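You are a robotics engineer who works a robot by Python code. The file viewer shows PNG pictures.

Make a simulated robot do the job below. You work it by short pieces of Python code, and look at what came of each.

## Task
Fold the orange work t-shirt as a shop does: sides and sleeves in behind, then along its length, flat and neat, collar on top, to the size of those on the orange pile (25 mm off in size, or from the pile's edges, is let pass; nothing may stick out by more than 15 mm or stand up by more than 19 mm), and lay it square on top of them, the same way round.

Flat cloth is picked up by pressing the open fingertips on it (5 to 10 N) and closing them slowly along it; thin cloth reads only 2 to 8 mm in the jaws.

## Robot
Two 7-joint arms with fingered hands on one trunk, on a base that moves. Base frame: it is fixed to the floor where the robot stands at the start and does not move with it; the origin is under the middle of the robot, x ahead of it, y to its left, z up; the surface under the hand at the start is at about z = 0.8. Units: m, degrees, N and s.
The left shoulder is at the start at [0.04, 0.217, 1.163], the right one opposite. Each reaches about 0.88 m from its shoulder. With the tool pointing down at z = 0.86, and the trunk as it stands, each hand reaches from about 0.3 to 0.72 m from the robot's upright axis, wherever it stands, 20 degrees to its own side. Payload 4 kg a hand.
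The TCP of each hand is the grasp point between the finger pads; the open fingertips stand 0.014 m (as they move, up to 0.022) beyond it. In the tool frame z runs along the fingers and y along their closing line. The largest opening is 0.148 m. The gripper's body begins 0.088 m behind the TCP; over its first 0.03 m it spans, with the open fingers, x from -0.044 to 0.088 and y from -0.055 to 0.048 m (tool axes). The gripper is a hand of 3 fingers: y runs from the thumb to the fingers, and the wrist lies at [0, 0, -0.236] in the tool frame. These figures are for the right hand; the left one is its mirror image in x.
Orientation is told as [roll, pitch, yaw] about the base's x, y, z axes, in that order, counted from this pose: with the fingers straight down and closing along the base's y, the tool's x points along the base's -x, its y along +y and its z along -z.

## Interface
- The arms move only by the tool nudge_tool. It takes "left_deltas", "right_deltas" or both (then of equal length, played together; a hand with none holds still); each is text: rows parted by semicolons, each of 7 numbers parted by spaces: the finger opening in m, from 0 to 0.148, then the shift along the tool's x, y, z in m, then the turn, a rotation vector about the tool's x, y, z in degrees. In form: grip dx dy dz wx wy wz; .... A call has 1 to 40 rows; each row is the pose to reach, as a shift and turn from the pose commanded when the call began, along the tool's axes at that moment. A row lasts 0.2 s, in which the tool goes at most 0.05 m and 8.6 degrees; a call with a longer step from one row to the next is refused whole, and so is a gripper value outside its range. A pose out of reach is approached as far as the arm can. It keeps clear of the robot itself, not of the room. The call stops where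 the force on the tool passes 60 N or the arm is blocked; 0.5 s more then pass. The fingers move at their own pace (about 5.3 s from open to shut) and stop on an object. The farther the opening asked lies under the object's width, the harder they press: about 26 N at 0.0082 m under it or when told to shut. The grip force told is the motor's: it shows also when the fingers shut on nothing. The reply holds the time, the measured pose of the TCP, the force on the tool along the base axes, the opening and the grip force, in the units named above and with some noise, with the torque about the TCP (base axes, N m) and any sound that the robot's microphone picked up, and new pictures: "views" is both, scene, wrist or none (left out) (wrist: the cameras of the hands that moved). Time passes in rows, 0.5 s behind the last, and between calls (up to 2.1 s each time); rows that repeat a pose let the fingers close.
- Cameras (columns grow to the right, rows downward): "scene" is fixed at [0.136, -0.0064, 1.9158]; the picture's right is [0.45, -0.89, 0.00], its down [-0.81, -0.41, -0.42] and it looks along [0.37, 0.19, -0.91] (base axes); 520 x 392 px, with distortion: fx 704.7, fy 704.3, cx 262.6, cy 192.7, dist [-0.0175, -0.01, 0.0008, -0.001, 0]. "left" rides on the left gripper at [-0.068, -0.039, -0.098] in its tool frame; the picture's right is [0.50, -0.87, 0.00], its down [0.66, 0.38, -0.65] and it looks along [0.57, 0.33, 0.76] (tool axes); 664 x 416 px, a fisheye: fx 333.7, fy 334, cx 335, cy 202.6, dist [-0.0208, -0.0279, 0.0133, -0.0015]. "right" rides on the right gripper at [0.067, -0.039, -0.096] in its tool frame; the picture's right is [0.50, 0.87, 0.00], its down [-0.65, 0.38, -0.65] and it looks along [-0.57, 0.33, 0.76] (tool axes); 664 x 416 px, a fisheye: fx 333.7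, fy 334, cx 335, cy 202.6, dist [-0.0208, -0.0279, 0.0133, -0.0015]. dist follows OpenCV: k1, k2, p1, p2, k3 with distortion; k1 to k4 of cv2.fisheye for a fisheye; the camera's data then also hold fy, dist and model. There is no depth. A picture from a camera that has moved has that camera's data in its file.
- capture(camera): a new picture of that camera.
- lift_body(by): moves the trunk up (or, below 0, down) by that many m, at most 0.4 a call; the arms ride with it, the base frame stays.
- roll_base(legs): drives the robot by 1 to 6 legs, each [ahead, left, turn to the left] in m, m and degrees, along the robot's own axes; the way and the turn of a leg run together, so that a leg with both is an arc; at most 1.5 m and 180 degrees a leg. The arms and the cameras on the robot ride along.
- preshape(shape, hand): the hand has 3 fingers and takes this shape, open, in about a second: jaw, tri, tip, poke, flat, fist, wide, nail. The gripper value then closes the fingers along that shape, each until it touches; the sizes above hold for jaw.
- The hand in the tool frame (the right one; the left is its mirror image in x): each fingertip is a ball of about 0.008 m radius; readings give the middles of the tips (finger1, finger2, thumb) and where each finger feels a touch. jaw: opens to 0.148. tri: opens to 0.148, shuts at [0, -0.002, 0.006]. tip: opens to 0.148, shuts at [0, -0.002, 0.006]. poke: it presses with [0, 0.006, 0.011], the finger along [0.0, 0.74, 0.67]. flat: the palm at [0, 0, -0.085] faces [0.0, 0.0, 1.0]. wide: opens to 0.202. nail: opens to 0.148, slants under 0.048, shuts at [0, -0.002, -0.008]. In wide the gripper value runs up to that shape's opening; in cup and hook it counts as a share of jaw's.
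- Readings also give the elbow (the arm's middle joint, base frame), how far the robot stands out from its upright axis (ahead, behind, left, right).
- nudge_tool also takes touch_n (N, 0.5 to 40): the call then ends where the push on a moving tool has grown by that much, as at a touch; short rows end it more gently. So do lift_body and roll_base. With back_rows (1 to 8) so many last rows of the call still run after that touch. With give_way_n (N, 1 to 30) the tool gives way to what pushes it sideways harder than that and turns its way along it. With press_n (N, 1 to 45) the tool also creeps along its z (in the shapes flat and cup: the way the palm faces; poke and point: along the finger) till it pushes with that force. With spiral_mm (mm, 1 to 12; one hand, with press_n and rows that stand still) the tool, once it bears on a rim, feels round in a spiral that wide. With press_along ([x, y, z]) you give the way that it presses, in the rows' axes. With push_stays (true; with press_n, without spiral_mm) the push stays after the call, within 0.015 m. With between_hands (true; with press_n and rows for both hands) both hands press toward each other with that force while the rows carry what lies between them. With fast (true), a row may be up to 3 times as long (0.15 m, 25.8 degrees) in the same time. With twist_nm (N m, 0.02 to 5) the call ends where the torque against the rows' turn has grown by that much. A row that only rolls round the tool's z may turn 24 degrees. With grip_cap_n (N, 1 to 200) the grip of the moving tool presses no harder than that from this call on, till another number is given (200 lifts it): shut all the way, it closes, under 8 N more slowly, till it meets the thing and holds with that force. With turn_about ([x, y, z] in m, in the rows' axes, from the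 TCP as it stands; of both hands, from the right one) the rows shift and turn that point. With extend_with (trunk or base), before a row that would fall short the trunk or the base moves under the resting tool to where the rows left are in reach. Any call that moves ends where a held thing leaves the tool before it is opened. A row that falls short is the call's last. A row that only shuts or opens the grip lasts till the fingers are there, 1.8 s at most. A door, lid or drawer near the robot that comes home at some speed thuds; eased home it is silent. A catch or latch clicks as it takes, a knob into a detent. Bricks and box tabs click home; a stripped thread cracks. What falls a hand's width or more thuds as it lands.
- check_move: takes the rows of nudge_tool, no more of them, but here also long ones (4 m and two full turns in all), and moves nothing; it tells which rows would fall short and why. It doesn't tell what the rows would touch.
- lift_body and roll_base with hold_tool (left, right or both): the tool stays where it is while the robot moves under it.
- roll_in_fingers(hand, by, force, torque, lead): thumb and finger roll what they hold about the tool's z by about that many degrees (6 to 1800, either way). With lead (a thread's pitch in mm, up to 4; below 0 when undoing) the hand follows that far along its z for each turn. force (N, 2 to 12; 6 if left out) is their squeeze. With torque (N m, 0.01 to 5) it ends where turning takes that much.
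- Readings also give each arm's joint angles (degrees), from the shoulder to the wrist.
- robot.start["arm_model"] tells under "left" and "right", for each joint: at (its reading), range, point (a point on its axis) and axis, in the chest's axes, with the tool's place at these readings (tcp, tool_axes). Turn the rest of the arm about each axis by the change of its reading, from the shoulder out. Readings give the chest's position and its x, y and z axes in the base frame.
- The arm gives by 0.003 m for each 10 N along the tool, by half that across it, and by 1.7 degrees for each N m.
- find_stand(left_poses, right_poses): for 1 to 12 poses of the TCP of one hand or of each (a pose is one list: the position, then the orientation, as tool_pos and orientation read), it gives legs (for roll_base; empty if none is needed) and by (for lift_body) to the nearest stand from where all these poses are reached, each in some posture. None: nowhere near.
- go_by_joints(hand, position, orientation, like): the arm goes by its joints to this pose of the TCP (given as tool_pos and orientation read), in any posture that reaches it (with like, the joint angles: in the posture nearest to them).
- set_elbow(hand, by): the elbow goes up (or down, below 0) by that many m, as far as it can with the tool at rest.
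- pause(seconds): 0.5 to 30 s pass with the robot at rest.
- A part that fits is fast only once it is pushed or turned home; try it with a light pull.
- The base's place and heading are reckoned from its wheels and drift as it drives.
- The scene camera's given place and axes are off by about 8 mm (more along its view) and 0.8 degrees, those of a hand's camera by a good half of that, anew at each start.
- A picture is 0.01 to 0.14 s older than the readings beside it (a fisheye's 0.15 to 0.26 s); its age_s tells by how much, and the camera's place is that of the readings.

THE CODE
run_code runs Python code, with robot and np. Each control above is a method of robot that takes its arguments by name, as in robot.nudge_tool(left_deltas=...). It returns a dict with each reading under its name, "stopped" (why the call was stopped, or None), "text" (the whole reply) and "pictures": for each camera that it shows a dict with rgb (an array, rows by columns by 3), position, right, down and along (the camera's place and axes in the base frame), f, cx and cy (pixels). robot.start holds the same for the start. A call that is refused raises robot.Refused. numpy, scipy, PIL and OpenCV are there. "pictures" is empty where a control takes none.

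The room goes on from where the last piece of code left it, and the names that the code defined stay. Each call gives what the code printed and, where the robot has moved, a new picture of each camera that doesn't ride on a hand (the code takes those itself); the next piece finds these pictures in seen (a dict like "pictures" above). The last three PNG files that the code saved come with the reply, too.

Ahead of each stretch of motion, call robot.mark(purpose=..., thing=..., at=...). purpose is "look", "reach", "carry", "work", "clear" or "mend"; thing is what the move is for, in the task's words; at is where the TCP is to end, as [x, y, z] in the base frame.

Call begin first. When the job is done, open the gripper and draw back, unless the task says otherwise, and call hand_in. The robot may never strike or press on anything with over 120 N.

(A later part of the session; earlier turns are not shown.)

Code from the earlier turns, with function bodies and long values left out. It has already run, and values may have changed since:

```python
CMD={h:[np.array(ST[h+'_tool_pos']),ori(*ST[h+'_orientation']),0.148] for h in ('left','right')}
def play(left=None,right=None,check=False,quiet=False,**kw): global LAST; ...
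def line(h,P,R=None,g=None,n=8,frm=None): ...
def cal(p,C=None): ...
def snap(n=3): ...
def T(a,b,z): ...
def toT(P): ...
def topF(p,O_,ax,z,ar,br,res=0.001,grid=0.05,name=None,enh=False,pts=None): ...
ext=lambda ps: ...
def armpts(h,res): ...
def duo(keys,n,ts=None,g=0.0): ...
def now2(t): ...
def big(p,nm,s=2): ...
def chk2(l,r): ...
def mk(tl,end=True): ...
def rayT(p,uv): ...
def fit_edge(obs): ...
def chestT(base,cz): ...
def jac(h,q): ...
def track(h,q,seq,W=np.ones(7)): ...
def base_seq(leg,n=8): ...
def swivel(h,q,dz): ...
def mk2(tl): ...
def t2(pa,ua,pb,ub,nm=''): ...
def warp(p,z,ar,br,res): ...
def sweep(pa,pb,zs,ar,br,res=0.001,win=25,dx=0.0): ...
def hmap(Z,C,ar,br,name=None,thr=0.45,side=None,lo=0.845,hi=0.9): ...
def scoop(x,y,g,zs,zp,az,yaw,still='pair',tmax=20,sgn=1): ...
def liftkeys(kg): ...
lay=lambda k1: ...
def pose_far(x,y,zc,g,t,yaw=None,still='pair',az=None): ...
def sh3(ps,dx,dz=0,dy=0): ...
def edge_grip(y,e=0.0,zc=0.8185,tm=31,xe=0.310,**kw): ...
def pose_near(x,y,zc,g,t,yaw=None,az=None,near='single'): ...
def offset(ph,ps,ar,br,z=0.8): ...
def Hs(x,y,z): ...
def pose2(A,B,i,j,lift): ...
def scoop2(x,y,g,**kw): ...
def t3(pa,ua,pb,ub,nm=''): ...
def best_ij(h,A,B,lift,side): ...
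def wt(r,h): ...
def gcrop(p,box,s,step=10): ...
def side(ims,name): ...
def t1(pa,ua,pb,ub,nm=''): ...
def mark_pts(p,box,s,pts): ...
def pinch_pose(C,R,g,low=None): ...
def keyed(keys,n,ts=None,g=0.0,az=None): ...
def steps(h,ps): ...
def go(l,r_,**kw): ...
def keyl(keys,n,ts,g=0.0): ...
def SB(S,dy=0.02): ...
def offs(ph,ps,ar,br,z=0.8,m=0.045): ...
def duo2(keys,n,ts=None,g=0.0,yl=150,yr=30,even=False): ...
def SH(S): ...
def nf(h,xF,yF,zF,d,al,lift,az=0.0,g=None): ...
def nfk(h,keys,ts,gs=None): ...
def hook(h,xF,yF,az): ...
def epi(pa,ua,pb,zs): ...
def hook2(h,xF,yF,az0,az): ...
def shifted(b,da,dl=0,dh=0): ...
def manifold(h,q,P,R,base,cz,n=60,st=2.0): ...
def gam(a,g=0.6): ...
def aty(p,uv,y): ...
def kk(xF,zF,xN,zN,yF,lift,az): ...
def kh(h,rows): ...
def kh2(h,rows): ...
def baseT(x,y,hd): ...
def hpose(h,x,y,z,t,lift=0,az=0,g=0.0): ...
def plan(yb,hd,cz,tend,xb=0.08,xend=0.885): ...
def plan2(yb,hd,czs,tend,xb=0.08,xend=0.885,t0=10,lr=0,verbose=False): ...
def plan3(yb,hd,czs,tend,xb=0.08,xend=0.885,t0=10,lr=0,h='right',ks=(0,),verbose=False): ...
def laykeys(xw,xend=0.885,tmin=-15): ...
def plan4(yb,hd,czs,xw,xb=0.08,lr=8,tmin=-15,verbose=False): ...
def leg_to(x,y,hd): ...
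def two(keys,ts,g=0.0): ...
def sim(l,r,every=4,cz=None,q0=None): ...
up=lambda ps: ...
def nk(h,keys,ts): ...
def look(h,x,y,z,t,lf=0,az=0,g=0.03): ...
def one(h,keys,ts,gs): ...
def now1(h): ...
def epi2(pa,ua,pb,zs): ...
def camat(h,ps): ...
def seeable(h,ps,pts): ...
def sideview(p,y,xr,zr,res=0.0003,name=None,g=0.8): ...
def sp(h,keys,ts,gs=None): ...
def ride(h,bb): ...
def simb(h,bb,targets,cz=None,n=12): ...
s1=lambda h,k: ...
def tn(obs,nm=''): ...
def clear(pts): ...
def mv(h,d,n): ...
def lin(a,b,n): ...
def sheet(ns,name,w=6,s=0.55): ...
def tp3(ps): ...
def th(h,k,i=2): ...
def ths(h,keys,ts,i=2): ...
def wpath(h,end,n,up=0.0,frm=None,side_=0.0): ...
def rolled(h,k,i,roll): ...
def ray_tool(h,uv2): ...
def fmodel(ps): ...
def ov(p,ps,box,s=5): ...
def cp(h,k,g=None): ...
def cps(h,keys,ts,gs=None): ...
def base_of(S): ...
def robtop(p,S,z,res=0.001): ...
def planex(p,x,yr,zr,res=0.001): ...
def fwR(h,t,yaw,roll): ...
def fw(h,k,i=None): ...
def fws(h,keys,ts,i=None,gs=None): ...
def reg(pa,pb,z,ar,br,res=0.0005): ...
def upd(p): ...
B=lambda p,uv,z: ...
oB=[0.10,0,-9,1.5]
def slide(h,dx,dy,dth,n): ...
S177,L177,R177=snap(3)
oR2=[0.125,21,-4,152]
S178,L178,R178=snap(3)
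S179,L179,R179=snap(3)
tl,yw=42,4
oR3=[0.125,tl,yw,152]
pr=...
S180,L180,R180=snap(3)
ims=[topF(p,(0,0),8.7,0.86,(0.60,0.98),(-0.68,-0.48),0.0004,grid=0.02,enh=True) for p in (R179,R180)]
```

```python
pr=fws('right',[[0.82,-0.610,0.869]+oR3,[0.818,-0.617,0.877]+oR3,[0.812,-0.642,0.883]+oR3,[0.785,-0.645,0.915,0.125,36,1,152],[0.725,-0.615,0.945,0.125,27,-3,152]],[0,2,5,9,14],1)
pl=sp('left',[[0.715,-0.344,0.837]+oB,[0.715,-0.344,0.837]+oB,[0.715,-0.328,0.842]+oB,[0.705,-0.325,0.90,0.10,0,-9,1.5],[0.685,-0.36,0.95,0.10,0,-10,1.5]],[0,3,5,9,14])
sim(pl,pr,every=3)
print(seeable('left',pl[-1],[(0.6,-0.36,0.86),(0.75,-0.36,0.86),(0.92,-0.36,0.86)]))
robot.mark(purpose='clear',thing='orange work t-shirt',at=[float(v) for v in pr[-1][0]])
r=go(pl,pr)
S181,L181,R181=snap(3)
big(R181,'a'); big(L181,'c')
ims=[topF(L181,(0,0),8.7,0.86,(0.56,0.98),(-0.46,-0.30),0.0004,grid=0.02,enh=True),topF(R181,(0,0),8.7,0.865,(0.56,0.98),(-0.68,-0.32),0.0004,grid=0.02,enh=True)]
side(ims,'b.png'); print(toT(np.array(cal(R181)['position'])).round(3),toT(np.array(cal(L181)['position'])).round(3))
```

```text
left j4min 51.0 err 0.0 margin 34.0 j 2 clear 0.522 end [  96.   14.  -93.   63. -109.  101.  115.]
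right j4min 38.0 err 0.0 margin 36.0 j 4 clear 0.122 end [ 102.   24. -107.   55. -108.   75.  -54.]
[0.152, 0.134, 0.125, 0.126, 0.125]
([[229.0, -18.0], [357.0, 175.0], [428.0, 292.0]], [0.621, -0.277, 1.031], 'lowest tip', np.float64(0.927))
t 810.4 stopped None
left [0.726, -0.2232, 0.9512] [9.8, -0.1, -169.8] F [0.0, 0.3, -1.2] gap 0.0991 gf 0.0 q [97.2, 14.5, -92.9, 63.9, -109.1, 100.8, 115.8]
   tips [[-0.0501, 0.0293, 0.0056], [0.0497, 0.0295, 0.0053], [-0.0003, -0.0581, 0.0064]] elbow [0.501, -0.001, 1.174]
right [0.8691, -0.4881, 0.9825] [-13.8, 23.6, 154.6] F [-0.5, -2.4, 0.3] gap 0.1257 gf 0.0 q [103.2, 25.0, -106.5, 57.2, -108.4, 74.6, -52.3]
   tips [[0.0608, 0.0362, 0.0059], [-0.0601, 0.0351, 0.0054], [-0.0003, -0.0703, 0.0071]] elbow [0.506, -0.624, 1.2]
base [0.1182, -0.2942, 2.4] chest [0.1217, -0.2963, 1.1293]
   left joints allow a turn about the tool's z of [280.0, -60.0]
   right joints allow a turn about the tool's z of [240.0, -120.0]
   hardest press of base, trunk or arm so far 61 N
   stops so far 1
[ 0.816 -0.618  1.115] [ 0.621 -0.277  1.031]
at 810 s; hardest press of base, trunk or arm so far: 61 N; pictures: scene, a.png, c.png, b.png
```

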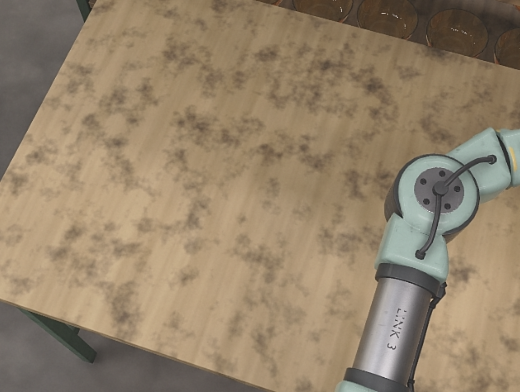

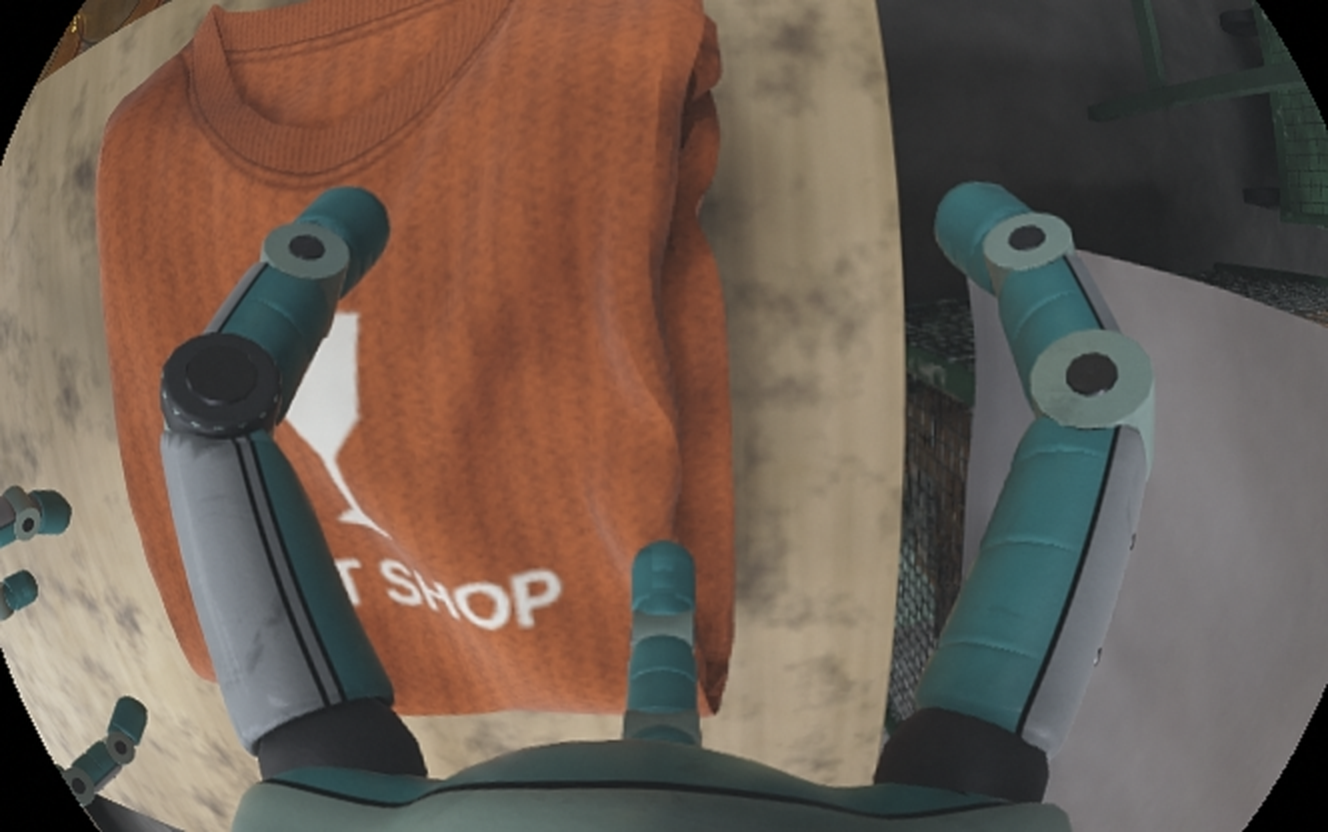

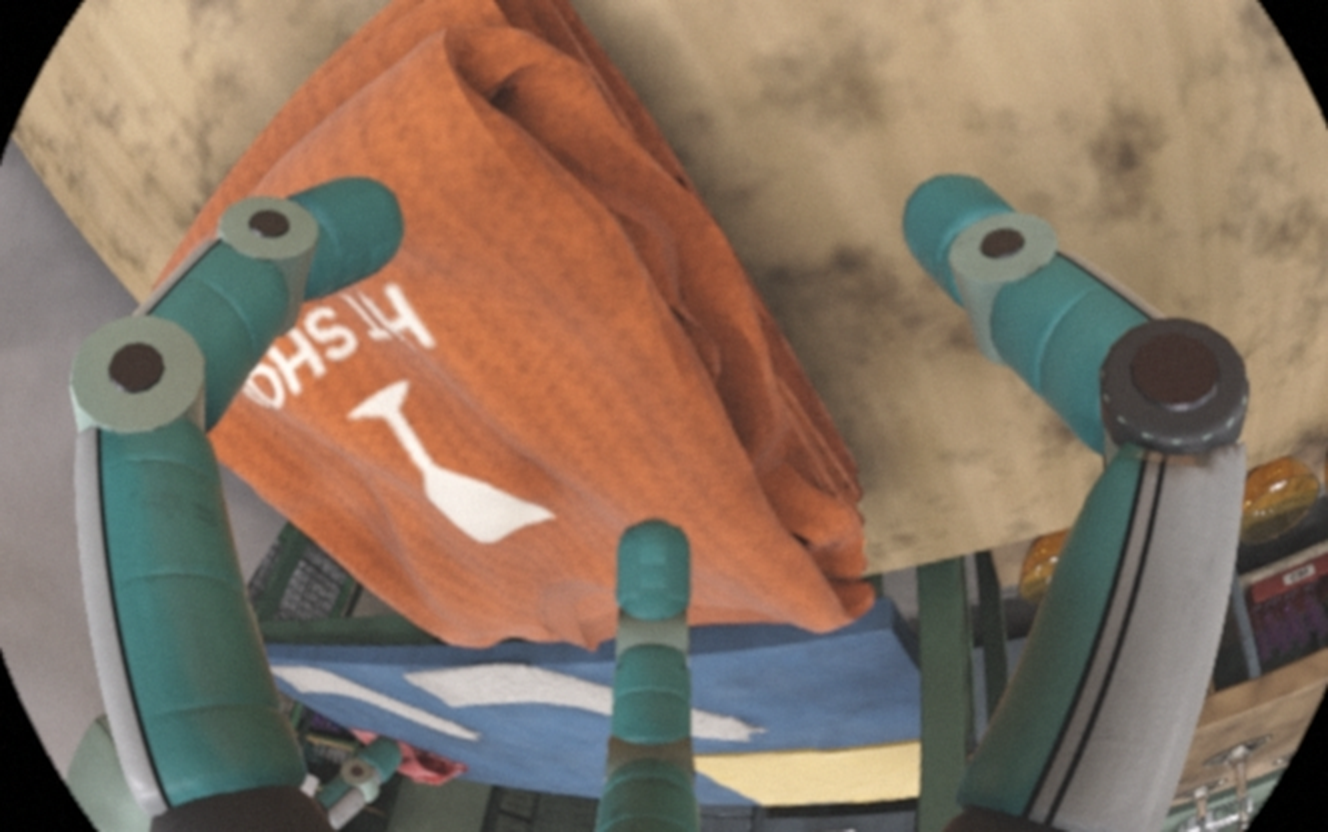

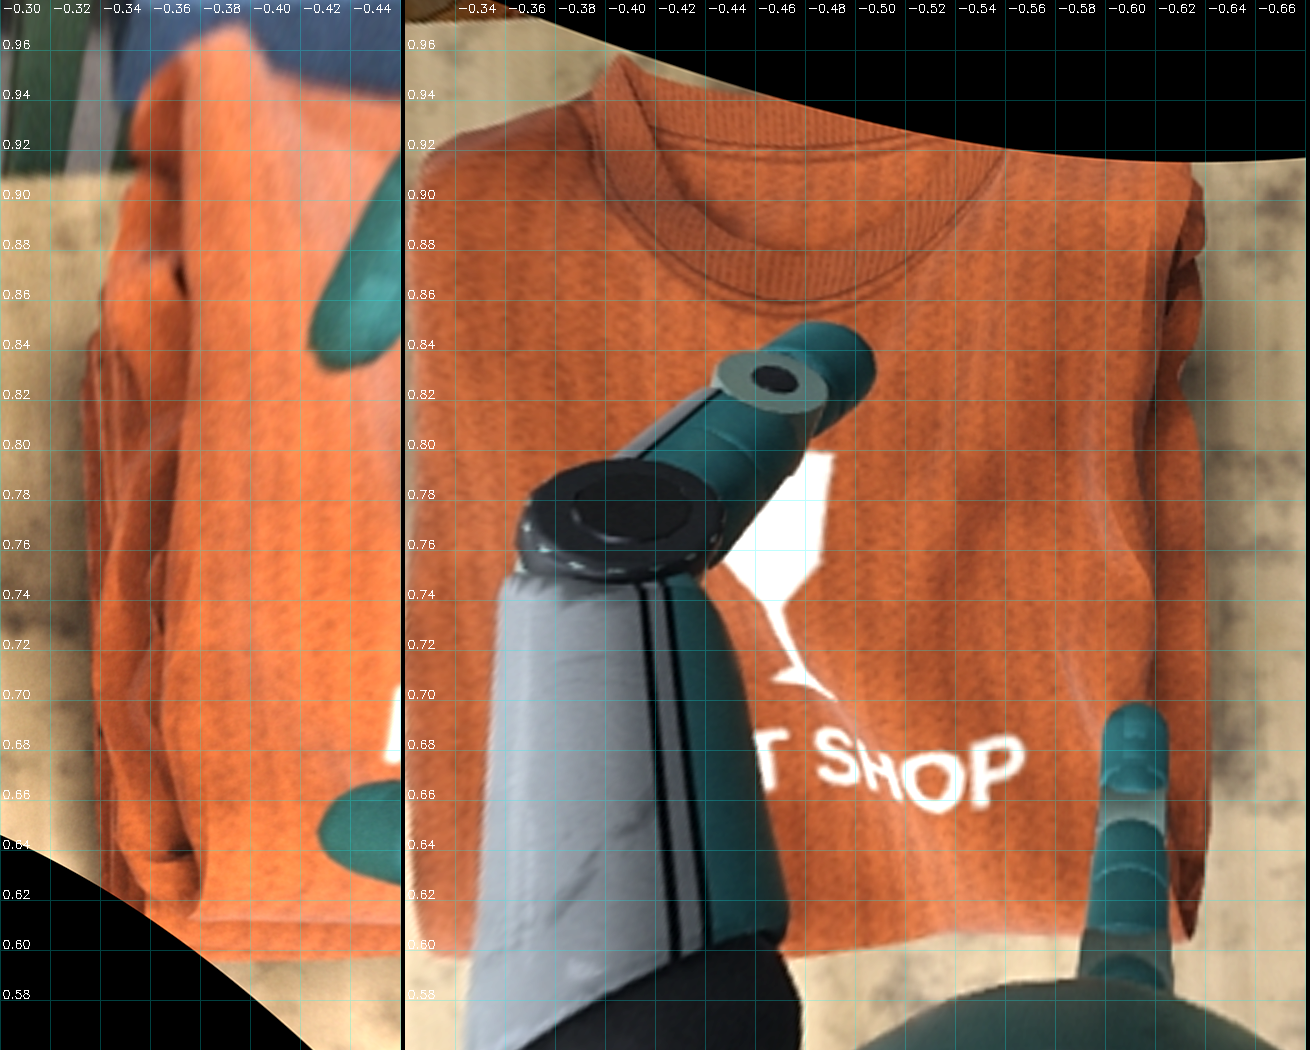

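```python
oP_=[0.06,0,0,1.5]
for x in (0.655,0.735,0.775):
    e=cp('left',[x,-0.395,0.915]+oP_); print(tp3(e).round(3).tolist()); sim(wpath('left',e,8),None)
for k in ([0.82,-0.395,0.90,0.06,0,-20,60],[0.82,-0.395,0.90,0.06,15,-10,30],[0.85,-0.395,0.90,0.06,20,-20,30]):
    e=cp('left',k); print(k,tp3(e).round(3).tolist()); sim(wpath('left',e,12),None)
Z,C=sweep(R177,R178,np.arange(0.855,0.915,0.0015),(0.60,0.90),(-0.64,-0.36),win=21) if False else (None,None)
```

```text
[[0.685, -0.412, 0.915], [0.625, -0.413, 0.915], [0.654, -0.36, 0.915]]
left j4min 55.0 err 0.0 margin 23.0 j 2 clear 0.417 end [  96.    0.  -99.   55. -112.  105.  119.]
[[0.765, -0.412, 0.915], [0.705, -0.413, 0.915], [0.734, -0.36, 0.915]]
left j4min -258.0 err 1.0325 margin -311.0 j 6 clear 0.431 end [  63. -168.  -85. -258. -445.  475.  -53.]
[[0.805, -0.412, 0.915], [0.745, -0.413, 0.915], [0.774, -0.36, 0.915]]
left j4min -240.0 err 1.13 margin -242.0 j 4 clear 0.462 end [ 292.  295. -276. -240.   34.  196.  287.]
[0.82, -0.395, 0.9, 0.06, 0, -20, 60] [[0.849, -0.377, 0.906], [0.819, -0.429, 0.906], [0.792, -0.379, 0.888]]
left j4min 5.0 err 0.0285 margin 3.0 j 4 clear 0.466 end [  90.  -12. -102.    9.  -99.   81.  154.]
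[0.82, -0.395, 0.9, 0.06, 15, -10, 30] [[0.853, -0.396, 0.911], [0.803, -0.425, 0.895], [0.804, -0.365, 0.894]]
left j4min -4145.0 err 0.7756 margin -4147.0 j 4 clear 0.396 end [ -966. -1580.  -214. -4145.   -60.  1353. -2535.]
[0.85, -0.395, 0.9, 0.06, 20, -20, 30] [[0.881, -0.396, 0.916], [0.832, -0.424, 0.895], [0.837, -0.365, 0.889]]
left j4min -20.0 err 0.0481 margin -22.0 j 4 clear 0.457 end [  88.  -26.  -90.  -20. -112.   73.  109.]
at 810 s; hardest press of base, trunk or arm so far: 61 N; pictures: none, as the robot has not moved
```

```python
oP_=[0.062,0,0,1.5]
e=cp('left',[0.66,-0.392,0.915]+oP_)
pl=wpath('left',e,6)+cps('left',[[0.66,-0.392,0.915]+oP_,[0.66,-0.392,0.885]+oP_,[0.66,-0.392,0.862]+oP_],[0,6,12])
oR=[0.125,21,-4,152]
eR=fw('right',[0.715,-0.592,0.912]+oR,1); pr=wpath('right',eR,6)+[eR]*12
sim(pl,pr,every=6)
robot.mark(purpose='work',thing='orange work t-shirt',at=[float(v) for v in pl[-1][0]])
r=go(pl,pr,touch_n=8)
print(tp3(CMD['left']).round(3))
r=play([tuple(CMD['left'])]*3,None,press_n=12,push_stays=True)
print(tp3(CMD['left']).round(3))
S182,L182,R182=snap(3)
big(R182,'a'); big(L182,'b')
```

```text
left j4min 54.0 err 0.0 margin 23.0 j 2 clear 0.42 end [  91.   -0.  -99.   54. -114.  100.  121.]
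right j4min 50.0 err 0.0 margin 39.0 j 3 clear 0.125 end [  99.   20. -108.   50. -106.   78.  -56.]
[0.125, 0.149, 0.149]
t 816.2 stopped stopped in row 18 (left hand): the force on the tool changed by as much as was asked; the commanded pose now lies on the row's line, as far along as the tool got
left [0.7119, -0.2884, 0.881] [0.3, 0.3, -169.9] F [-0.3, 1.6, 3.1] gap 0.0538 gf 0.0 q [93.1, 1.0, -99.1, 56.5, -113.8, 100.5, 121.5]
   tips [[-0.0297, 0.0171, 0.0054], [0.0306, 0.0171, 0.0066], [0.0003, -0.0358, 0.006]] elbow [0.512, -0.086, 1.145]
right [0.8596, -0.468, 0.9426] [-10.4, 18.2, 154.9] F [-0.4, -1.8, 0.5] gap 0.1257 gf 0.2 q [99.9, 20.0, -107.5, 50.9, -106.0, 78.4, -55.1]
   tips [[0.0608, 0.0362, 0.0059], [-0.0601, 0.0351, 0.0054], [-0.0003, -0.0703, 0.0071]] elbow [0.517, -0.594, 1.182]
base [0.1182, -0.2942, 2.4] chest [0.1213, -0.2966, 1.1293]
   left joints allow a turn about the tool's z of [290.0, -70.0]
   right joints allow a turn about the tool's z of [240.0, -110.0]
   hardest press of base, trunk or arm so far 61 N
   stops so far 1
   stopped in row 18 (left hand) the force on the tool changed by as much as was asked; the commanded pose now lies on the row's line, as far along as the tool got
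[[ 0.692 -0.41   0.875]
 [ 0.63  -0.411  0.875]
 [ 0.659 -0.357  0.875]]
t 817.5 stopped None
left [0.7119, -0.2882, 0.879] [0.2, 0.3, -169.9] F [0.0, 0.0, 8.7] gap 0.0566 gf 7.9 q [92.9, 0.9, -99.3, 56.1, -113.8, 100.4, 121.3]
   tips [[-0.0303, 0.0171, 0.005], [0.0299, 0.0167, 0.0053], [-0.0004, -0.0344, 0.0048]] elbow [0.512, -0.087, 1.144]
right [0.859, -0.4684, 0.9433] [-10.4, 18.2, 154.9] F [-0.4, -1.6, 0.6] gap 0.1257 gf 0.1 q [99.9, 20.0, -107.5, 50.7, -106.0, 78.4, -55.2]
   tips [[0.0608, 0.0362, 0.0059], [-0.0601, 0.0351, 0.0054], [-0.0003, -0.0703, 0.0071]] elbow [0.517, -0.594, 1.182]
base [0.1182, -0.2942, 2.4] chest [0.1203, -0.2968, 1.1294]
   left_mean force [-0.14, 0.9, 7.15]
   left_still pressing with 12
   right_mean force [-0.21, -1.63, 0.37]
   left joints allow a turn about the tool's z of [290.0, -70.0]
   hardest press of base, trunk or arm so far 61 N
   stops so far 1
[[ 0.692 -0.41   0.873]
 [ 0.63  -0.411  0.873]
 [ 0.659 -0.357  0.873]]
at 818 s; hardest press of base, trunk or arm so far: 61 N; pictures: scene, a.png, b.png
```

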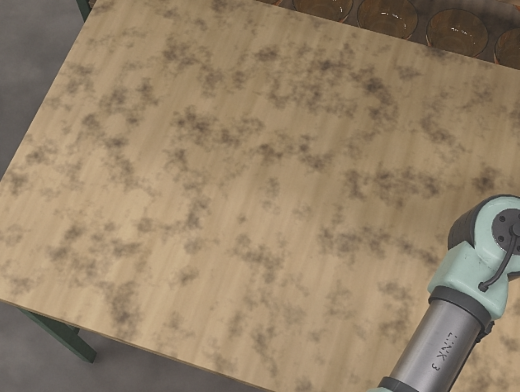

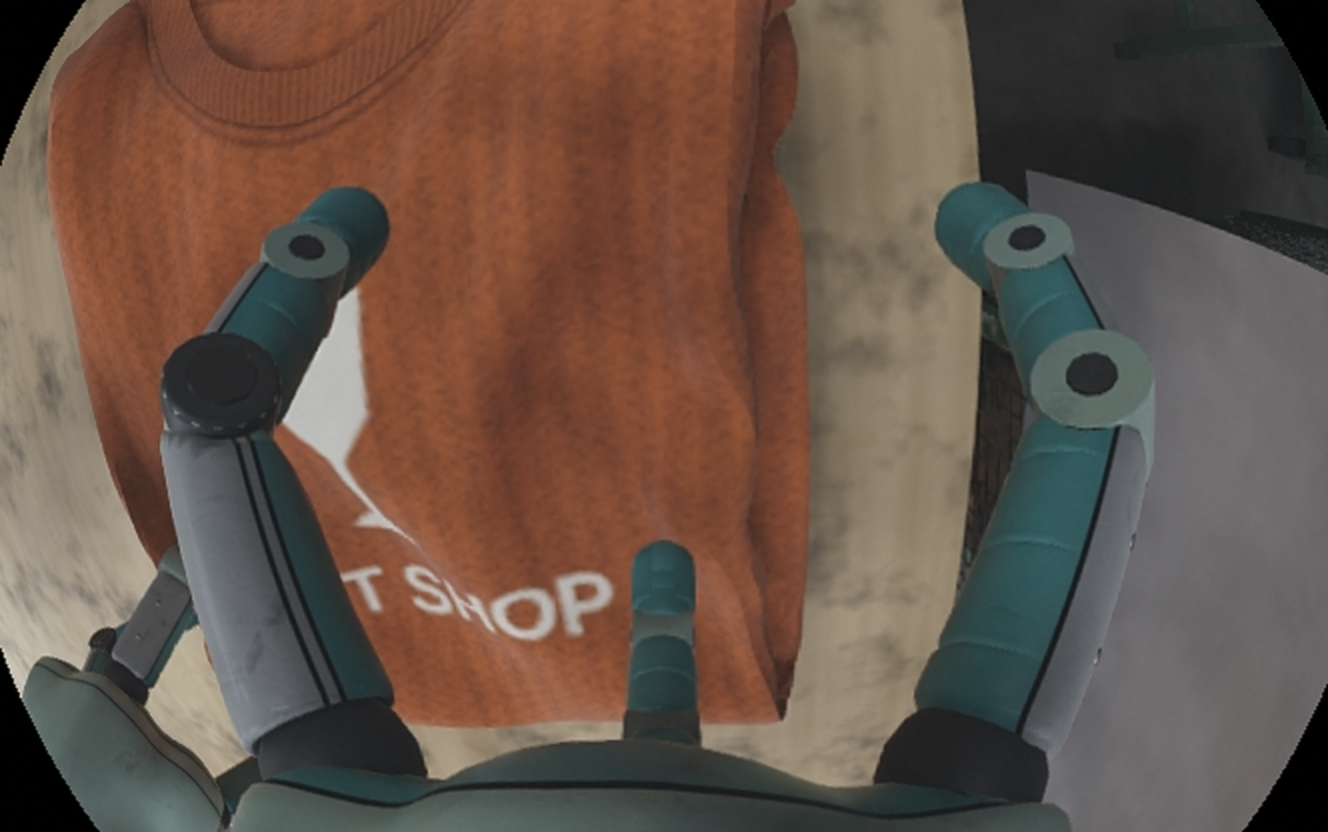

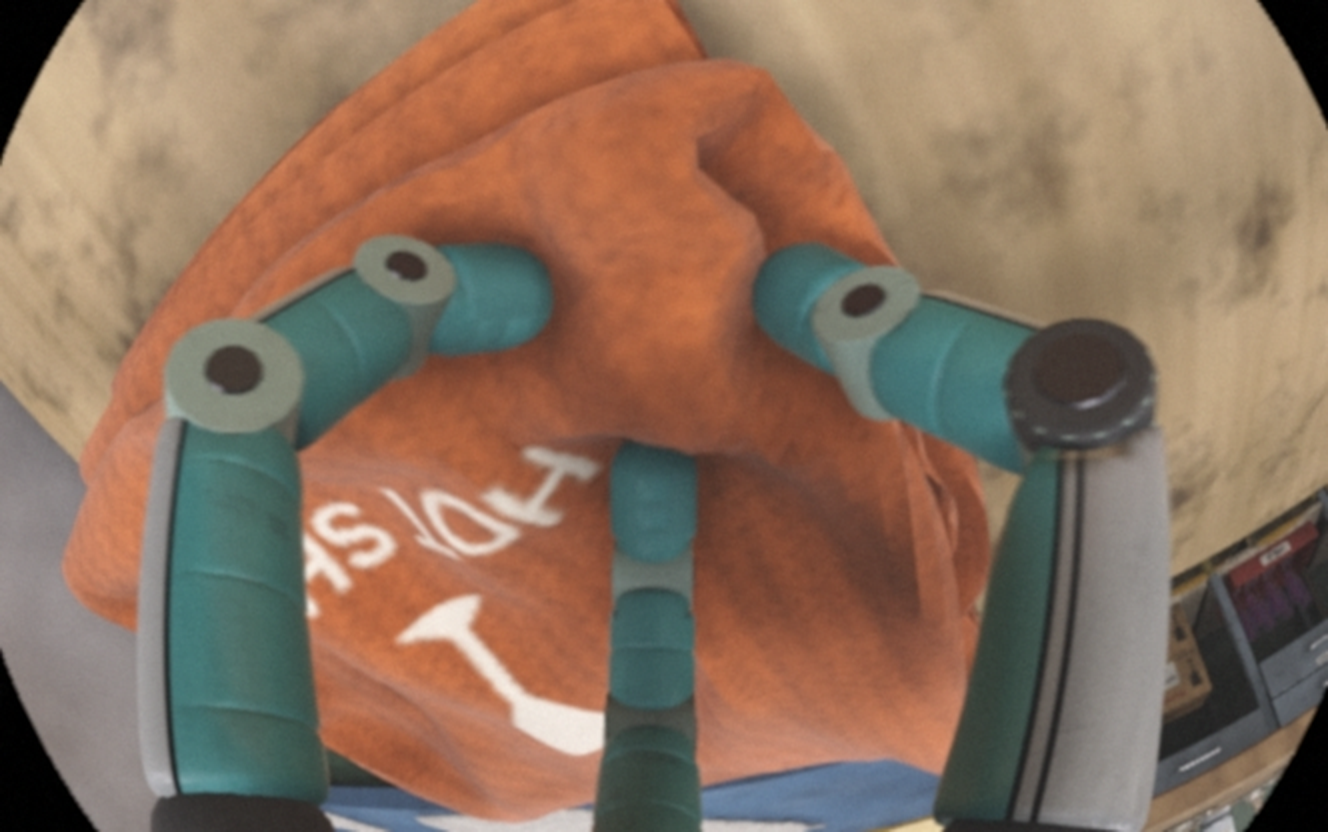

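```python
pr=fws('right',[[0.715,-0.592,0.912]+oR,[0.715,-0.592,0.888]+oR,[0.715,-0.592,0.866]+oR],[0,5,11],1)
robot.mark(purpose='work',thing='orange work t-shirt',at=[float(v) for v in pr[-1][0]+T(0,-0.022,0)])
r=go(None,pr,touch_n=3.5,quiet=True); print(r['stopped'],tp3(CMD['right'])[1].round(4),r['right_ft_force'])
dn=(CMD['right'][1].T@np.array([0,0,-1.])).round(3).tolist()
pr=slide('right',0.0,-0.023,0,7)
r=go(None,pr,press_n=3.5,press_along=dn)
print(tp3(CMD['right']).round(3))
S183,L183,R183=snap(3)
big(R183,'a'); big(L183,'c')
ims=[topF(p,(0,0),8.7,0.87,(0.56,0.92),(-0.68,-0.44),0.0004,grid=0.02,enh=True) for p in (R182,R183)]
side(ims,'b.png')
```

```text
stopped in row 11 (right hand): the force on the tool changed by as much as was asked; the commanded pose now lies on the row's line, as far along as the tool got [ 0.7137 -0.5925  0.8755] [-0.6, -2.4, 2.4]
t 822.9 stopped None
left [0.7118, -0.2888, 0.8776] [0.3, 0.3, -169.9] F [-0.3, -0.2, 11.8] gap 0.0465 gf 0.0 q [92.6, 0.6, -99.3, 55.6, -113.8, 100.3, 121.1]
   tips [[-0.0251, 0.014, 0.0041], [0.0241, 0.0142, 0.0037], [-0.0003, -0.0301, 0.0049]] elbow [0.512, -0.088, 1.142]
right [0.8618, -0.4911, 0.9053] [-10.1, 18.2, 154.7] F [-0.4, 0.9, 3.6] gap 0.1249 gf 0.0 q [96.1, 21.7, -107.3, 49.7, -106.2, 74.7, -55.7]
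   tips [[0.0608, 0.0362, 0.0059], [-0.0601, 0.0351, 0.0054], [-0.0003, -0.0703, 0.0071]] elbow [0.518, -0.604, 1.159]
base [0.1182, -0.2942, 2.4] chest [0.1196, -0.2964, 1.1293]
   left_still pressing with 12
   right joints allow a turn about the tool's z of [250.0, -110.0]
   hardest press of base, trunk or arm so far 61 N
   stops so far 1
[[ 0.81  -0.678  0.913]
 [ 0.714 -0.613  0.875]
 [ 0.815 -0.556  0.911]]
at 824 s; hardest press of base, trunk or arm so far: 61 N; pictures: scene, a.png, c.png, b.png
```

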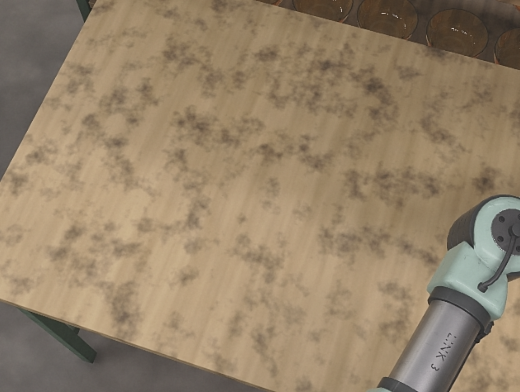

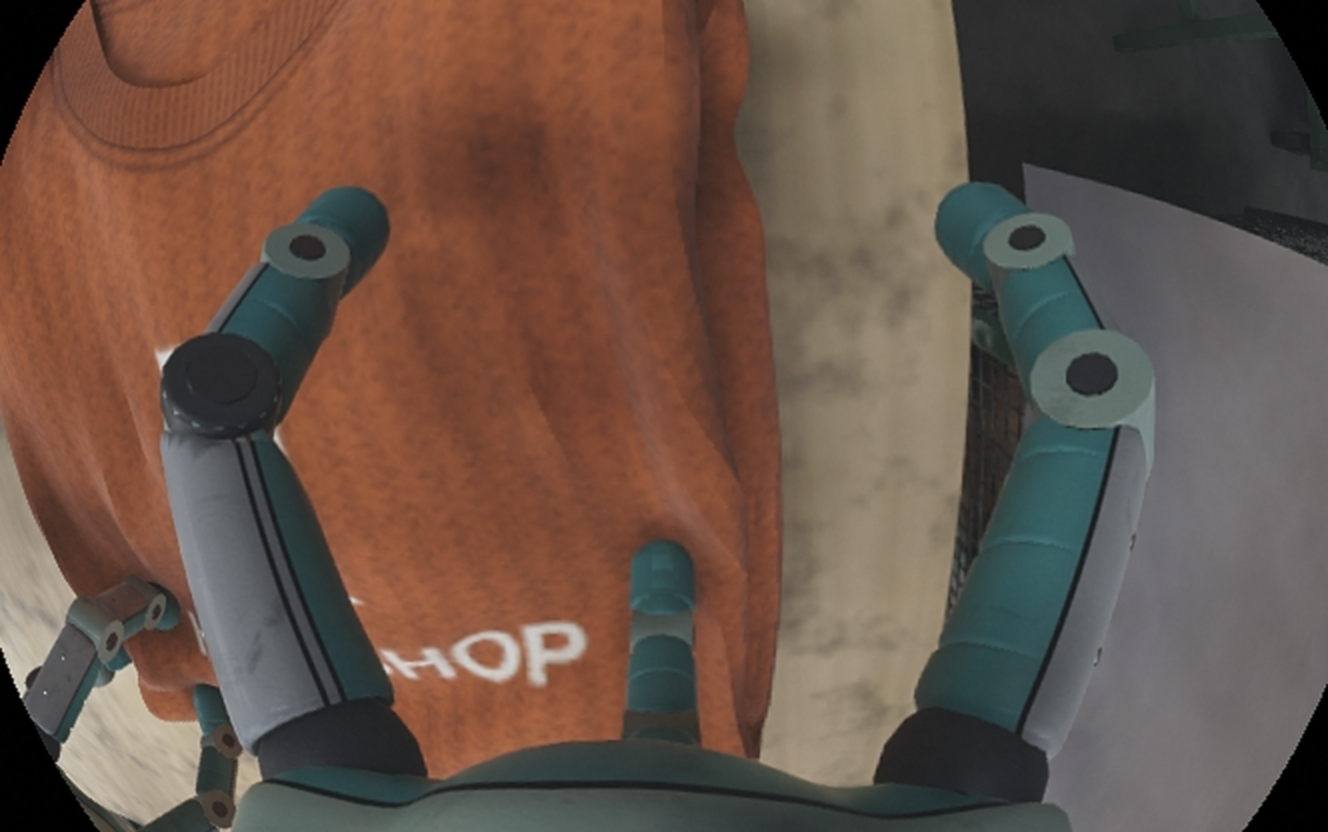

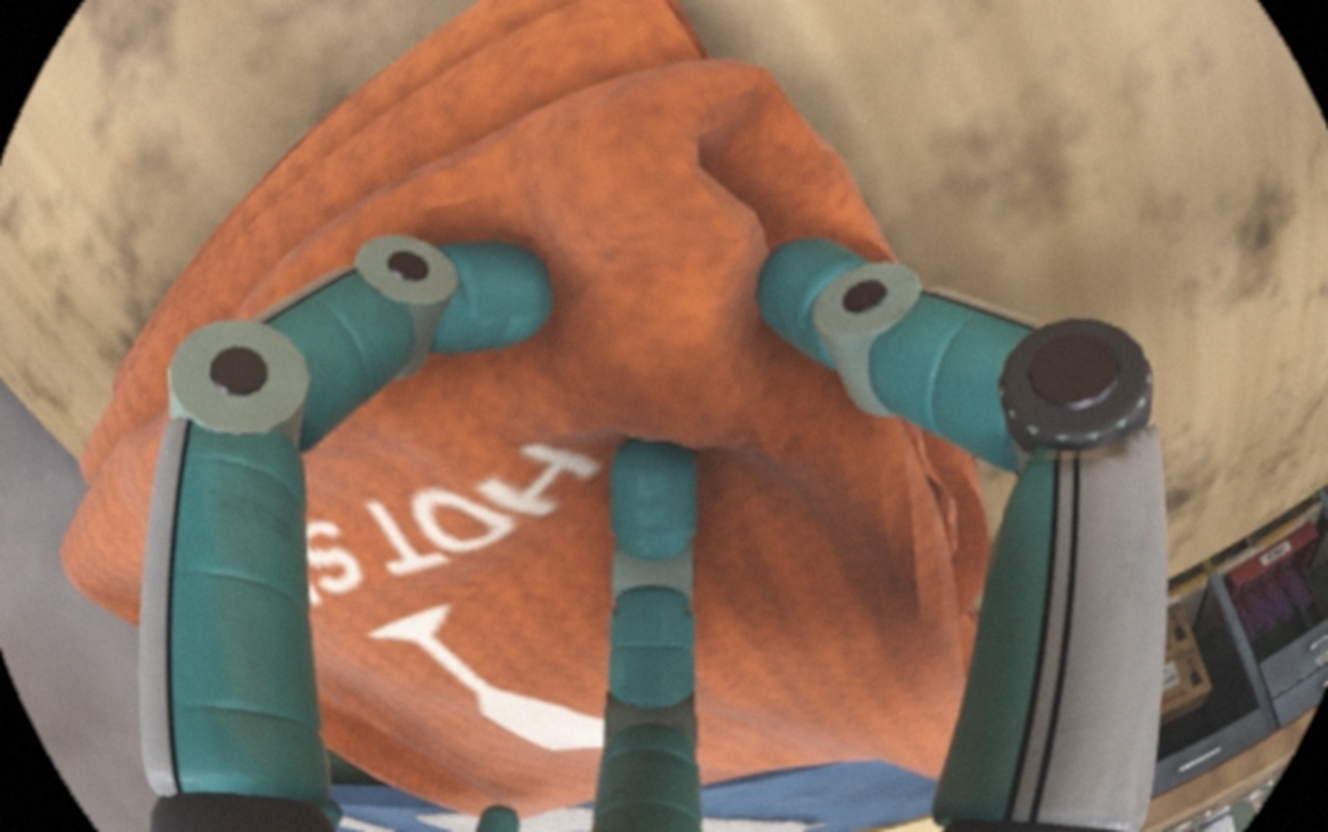

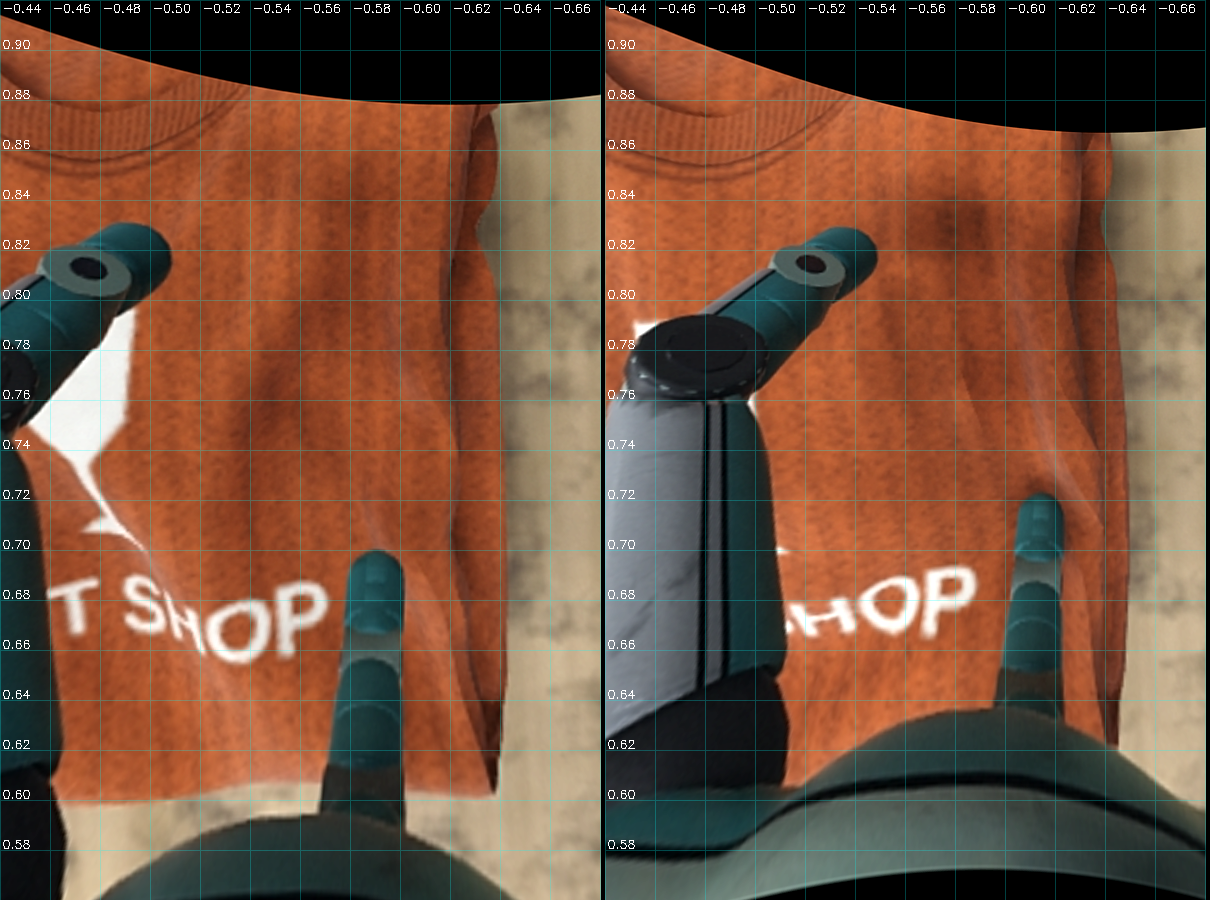

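```python
P0,R0,g0=CMD['left']; upp=(P0+T(0,0,0.03),R0,g0)
e=th('left',[0.675,-0.30,0.885,0.10,0,-40,4])
pl=line('left',upp[0],upp[1],upp[2],3)+wpath('left',e,10,up=0.012,frm=upp); sim(pl,None); print(np.array([tp3(p).ravel() for p in pl[2::2]]).round(3))
print(seeable('left',e,[(0.6,-0.36,0.86),(0.75,-0.36,0.86),(0.92,-0.36,0.86)]))
robot.mark(purpose='reach',thing='orange work t-shirt',at=[float(v) for v in e[0]])
r=go(pl,None)
S184,L184,R184=snap(3)
big(L184,'a')
ims=[topF(p,(0,0),8.7,0.86,(0.56,0.98),(-0.48,-0.30),0.0004,grid=0.02,enh=True) for p in (L181,L184)]
side(ims,'b.png'); print(toT(np.array(cal(L184)['position'])).round(3))
sideview(L184,-0.36,(0.57,0.95),(0.80,0.93),0.0003,'c.png');
```

```text
left j4min 55.0 err 0.0 margin 23.0 j 2 clear 0.42 end [  78.   29.  -73.   78. -101.   77.  122.]
[[ 0.692 -0.41   0.903  0.63  -0.411  0.903  0.659 -0.357  0.903]
 [ 0.698 -0.406  0.907  0.628 -0.408  0.906  0.661 -0.347  0.9  ]
 [ 0.706 -0.399  0.915  0.629 -0.402  0.914  0.665 -0.336  0.897]
 [ 0.714 -0.387  0.924  0.63  -0.392  0.924  0.669 -0.323  0.893]
 [ 0.722 -0.374  0.933  0.63  -0.38   0.933  0.672 -0.31   0.888]
 [ 0.729 -0.363  0.941  0.63  -0.37   0.941  0.675 -0.3    0.885]]
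([[297.0, -57.0], [421.0, 185.0], [464.0, 301.0]], [0.61, -0.257, 0.968], 'lowest tip', np.float64(0.877))
t 828.0 stopped None
left [0.7216, -0.2334, 0.9188] [39.7, -0.2, -167.3] F [-1.9, -0.1, -0.4] gap 0.0969 gf 0.0 q [78.3, 29.0, -73.7, 78.7, -101.6, 76.4, 122.8]
   tips [[-0.0486, 0.0277, 0.006], [0.0495, 0.029, 0.0058], [0.0, -0.058, 0.0066]] elbow [0.468, 0.087, 1.0709]
right [0.8623, -0.4916, 0.9052] [-9.9, 18.2, 154.8] F [-0.4, -0.1, 3.9] gap 0.1252 gf 0.0 q [96.2, 21.8, -107.4, 49.9, -106.3, 74.8, -55.8]
   tips [[0.0608, 0.0362, 0.0059], [-0.0601, 0.0351, 0.0054], [-0.0003, -0.0703, 0.0071]] elbow [0.517, -0.605, 1.159]
base [0.1182, -0.2942, 2.4] chest [0.1209, -0.2955, 1.1293]
   left joints allow a turn about the tool's z of [290.0, -50.0]
   hardest press of base, trunk or arm so far 61 N
   stops so far 1
[ 0.61  -0.257  0.961]
at 828 s; hardest press of base, trunk or arm so far: 61 N; pictures: scene, a.png, b.png, c.png
```

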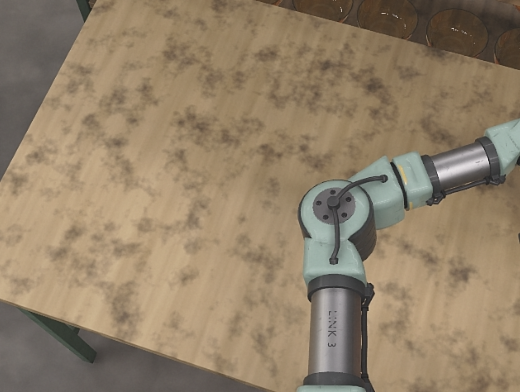

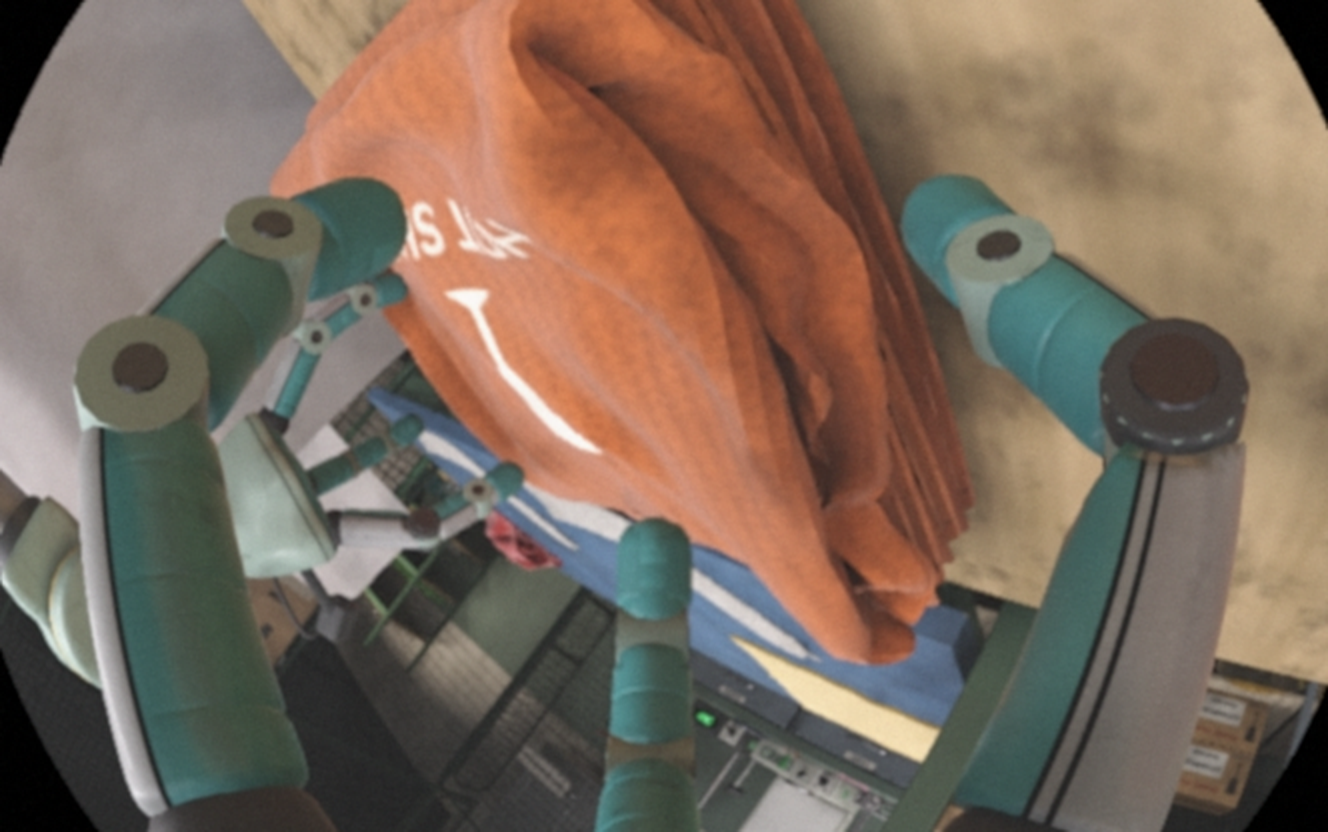

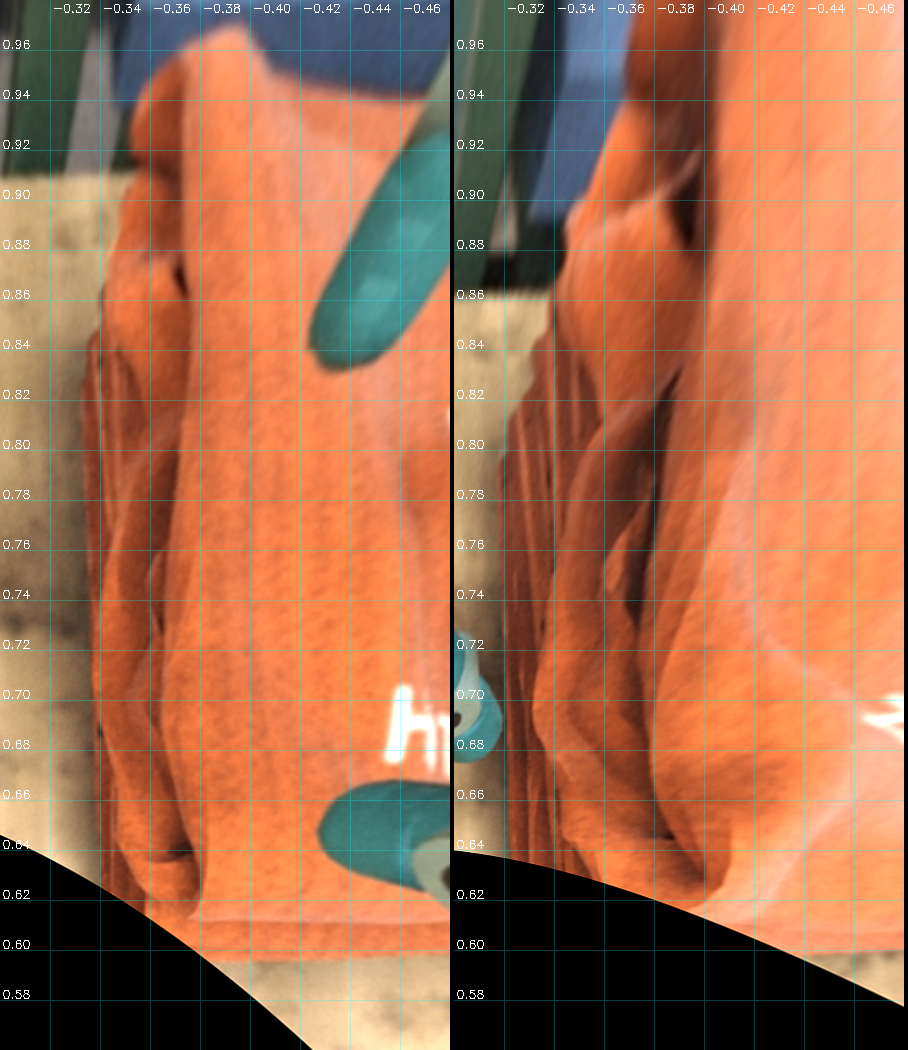

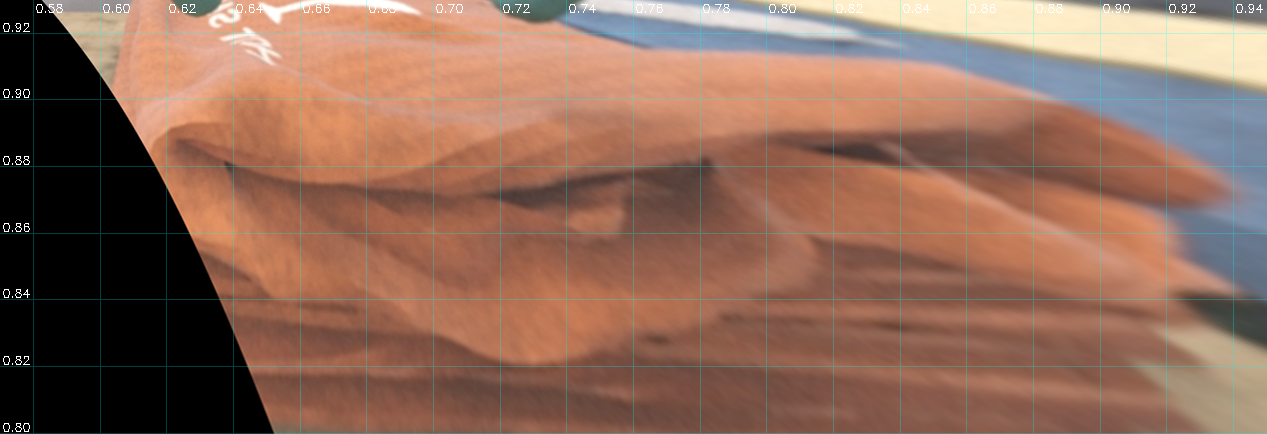

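```python
robot.mark(purpose='work',thing='orange work t-shirt',at=[float(v) for v in CMD['right'][0]])
r=play(None,[tuple(CMD['right'])]*2,press_n=8,press_along=dn,push_stays=True,quiet=True)
oa=[0.10,0,-52,5]; ob=[0.10,0,-60,6]
pl=ths('left',[[0.675,-0.30,0.885,0.10,0,-40,4],[0.70,-0.316,0.858]+oa,[0.706,-0.331,0.853]+oa,[0.706,-0.343,0.861]+oa,[0.706,-0.355,0.869,0.10,0,-56,6],[0.706,-0.372,0.872]+ob,[0.706,-0.398,0.874]+ob],[0,6,9,12,15,19,25]); sim(pl,None)
robot.mark(purpose='work',thing='orange work t-shirt',at=[float(v) for v in pl[-1][0]])
r=go(pl,None,touch_n=5)
print(tp3(CMD['left']).round(3))
S185,L185,R185=snap(3)
big(L185,'a'); big(R185,'c')
ims=[topF(p,(0,0),8.7,0.858,(0.60,0.94),(-0.48,-0.30),0.0004,grid=0.02,enh=True) for p in (L184,L185)]
side(ims,'b.png'); print(toT(np.array(cal(L185)['position'])).round(3))
M=reg(R183,R185,0.875,(0.64,0.88),(-0.66,-0.44))
```

```text
left j4min 67.0 err 0.0 margin 43.0 j 2 clear 0.593 end [ 68.  20. -62.  67. -92.  62. 115.]
t 834.9 stopped None
left [0.7633, -0.3091, 0.9273] [60.1, 0.0, -165.5] F [-2.8, 1.2, -0.3] gap 0.0969 gf 0.1 q [68.7, 20.4, -62.6, 68.2, -92.2, 62.2, 115.1]
   tips [[-0.0486, 0.0277, 0.006], [0.0495, 0.029, 0.0058], [0.0, -0.058, 0.0066]] elbow [0.474, 0.038, 1.015]
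right [0.8624, -0.4915, 0.9037] [-9.8, 17.9, 154.9] F [-1.0, -0.5, 7.0] gap 0.1246 gf 0.0 q [96.0, 21.4, -107.3, 48.9, -105.9, 75.1, -56.7]
   tips [[0.0608, 0.0362, 0.0059], [-0.0601, 0.0351, 0.0054], [-0.0003, -0.0703, 0.0071]] elbow [0.518, -0.602, 1.158]
base [0.1182, -0.2942, 2.4] chest [0.1203, -0.2955, 1.1293]
   right_still pressing with 8
   left joints allow a turn about the tool's z of [280.0, -60.0]
   hardest press of base, trunk or arm so far 61 N
   stops so far 1
[[ 0.76  -0.436  0.949]
 [ 0.661 -0.446  0.949]
 [ 0.706 -0.398  0.874]]
[ 0.637 -0.331  0.937]
n 899 rot -0.11 scale 0.994 shifts [[0.0016, -0.0019], [-0.0, -0.0032], [-0.0005, -0.0015]]
at 835 s; hardest press of base, trunk or arm so far: 61 N; pictures: scene, a.png, c.png, b.png
```

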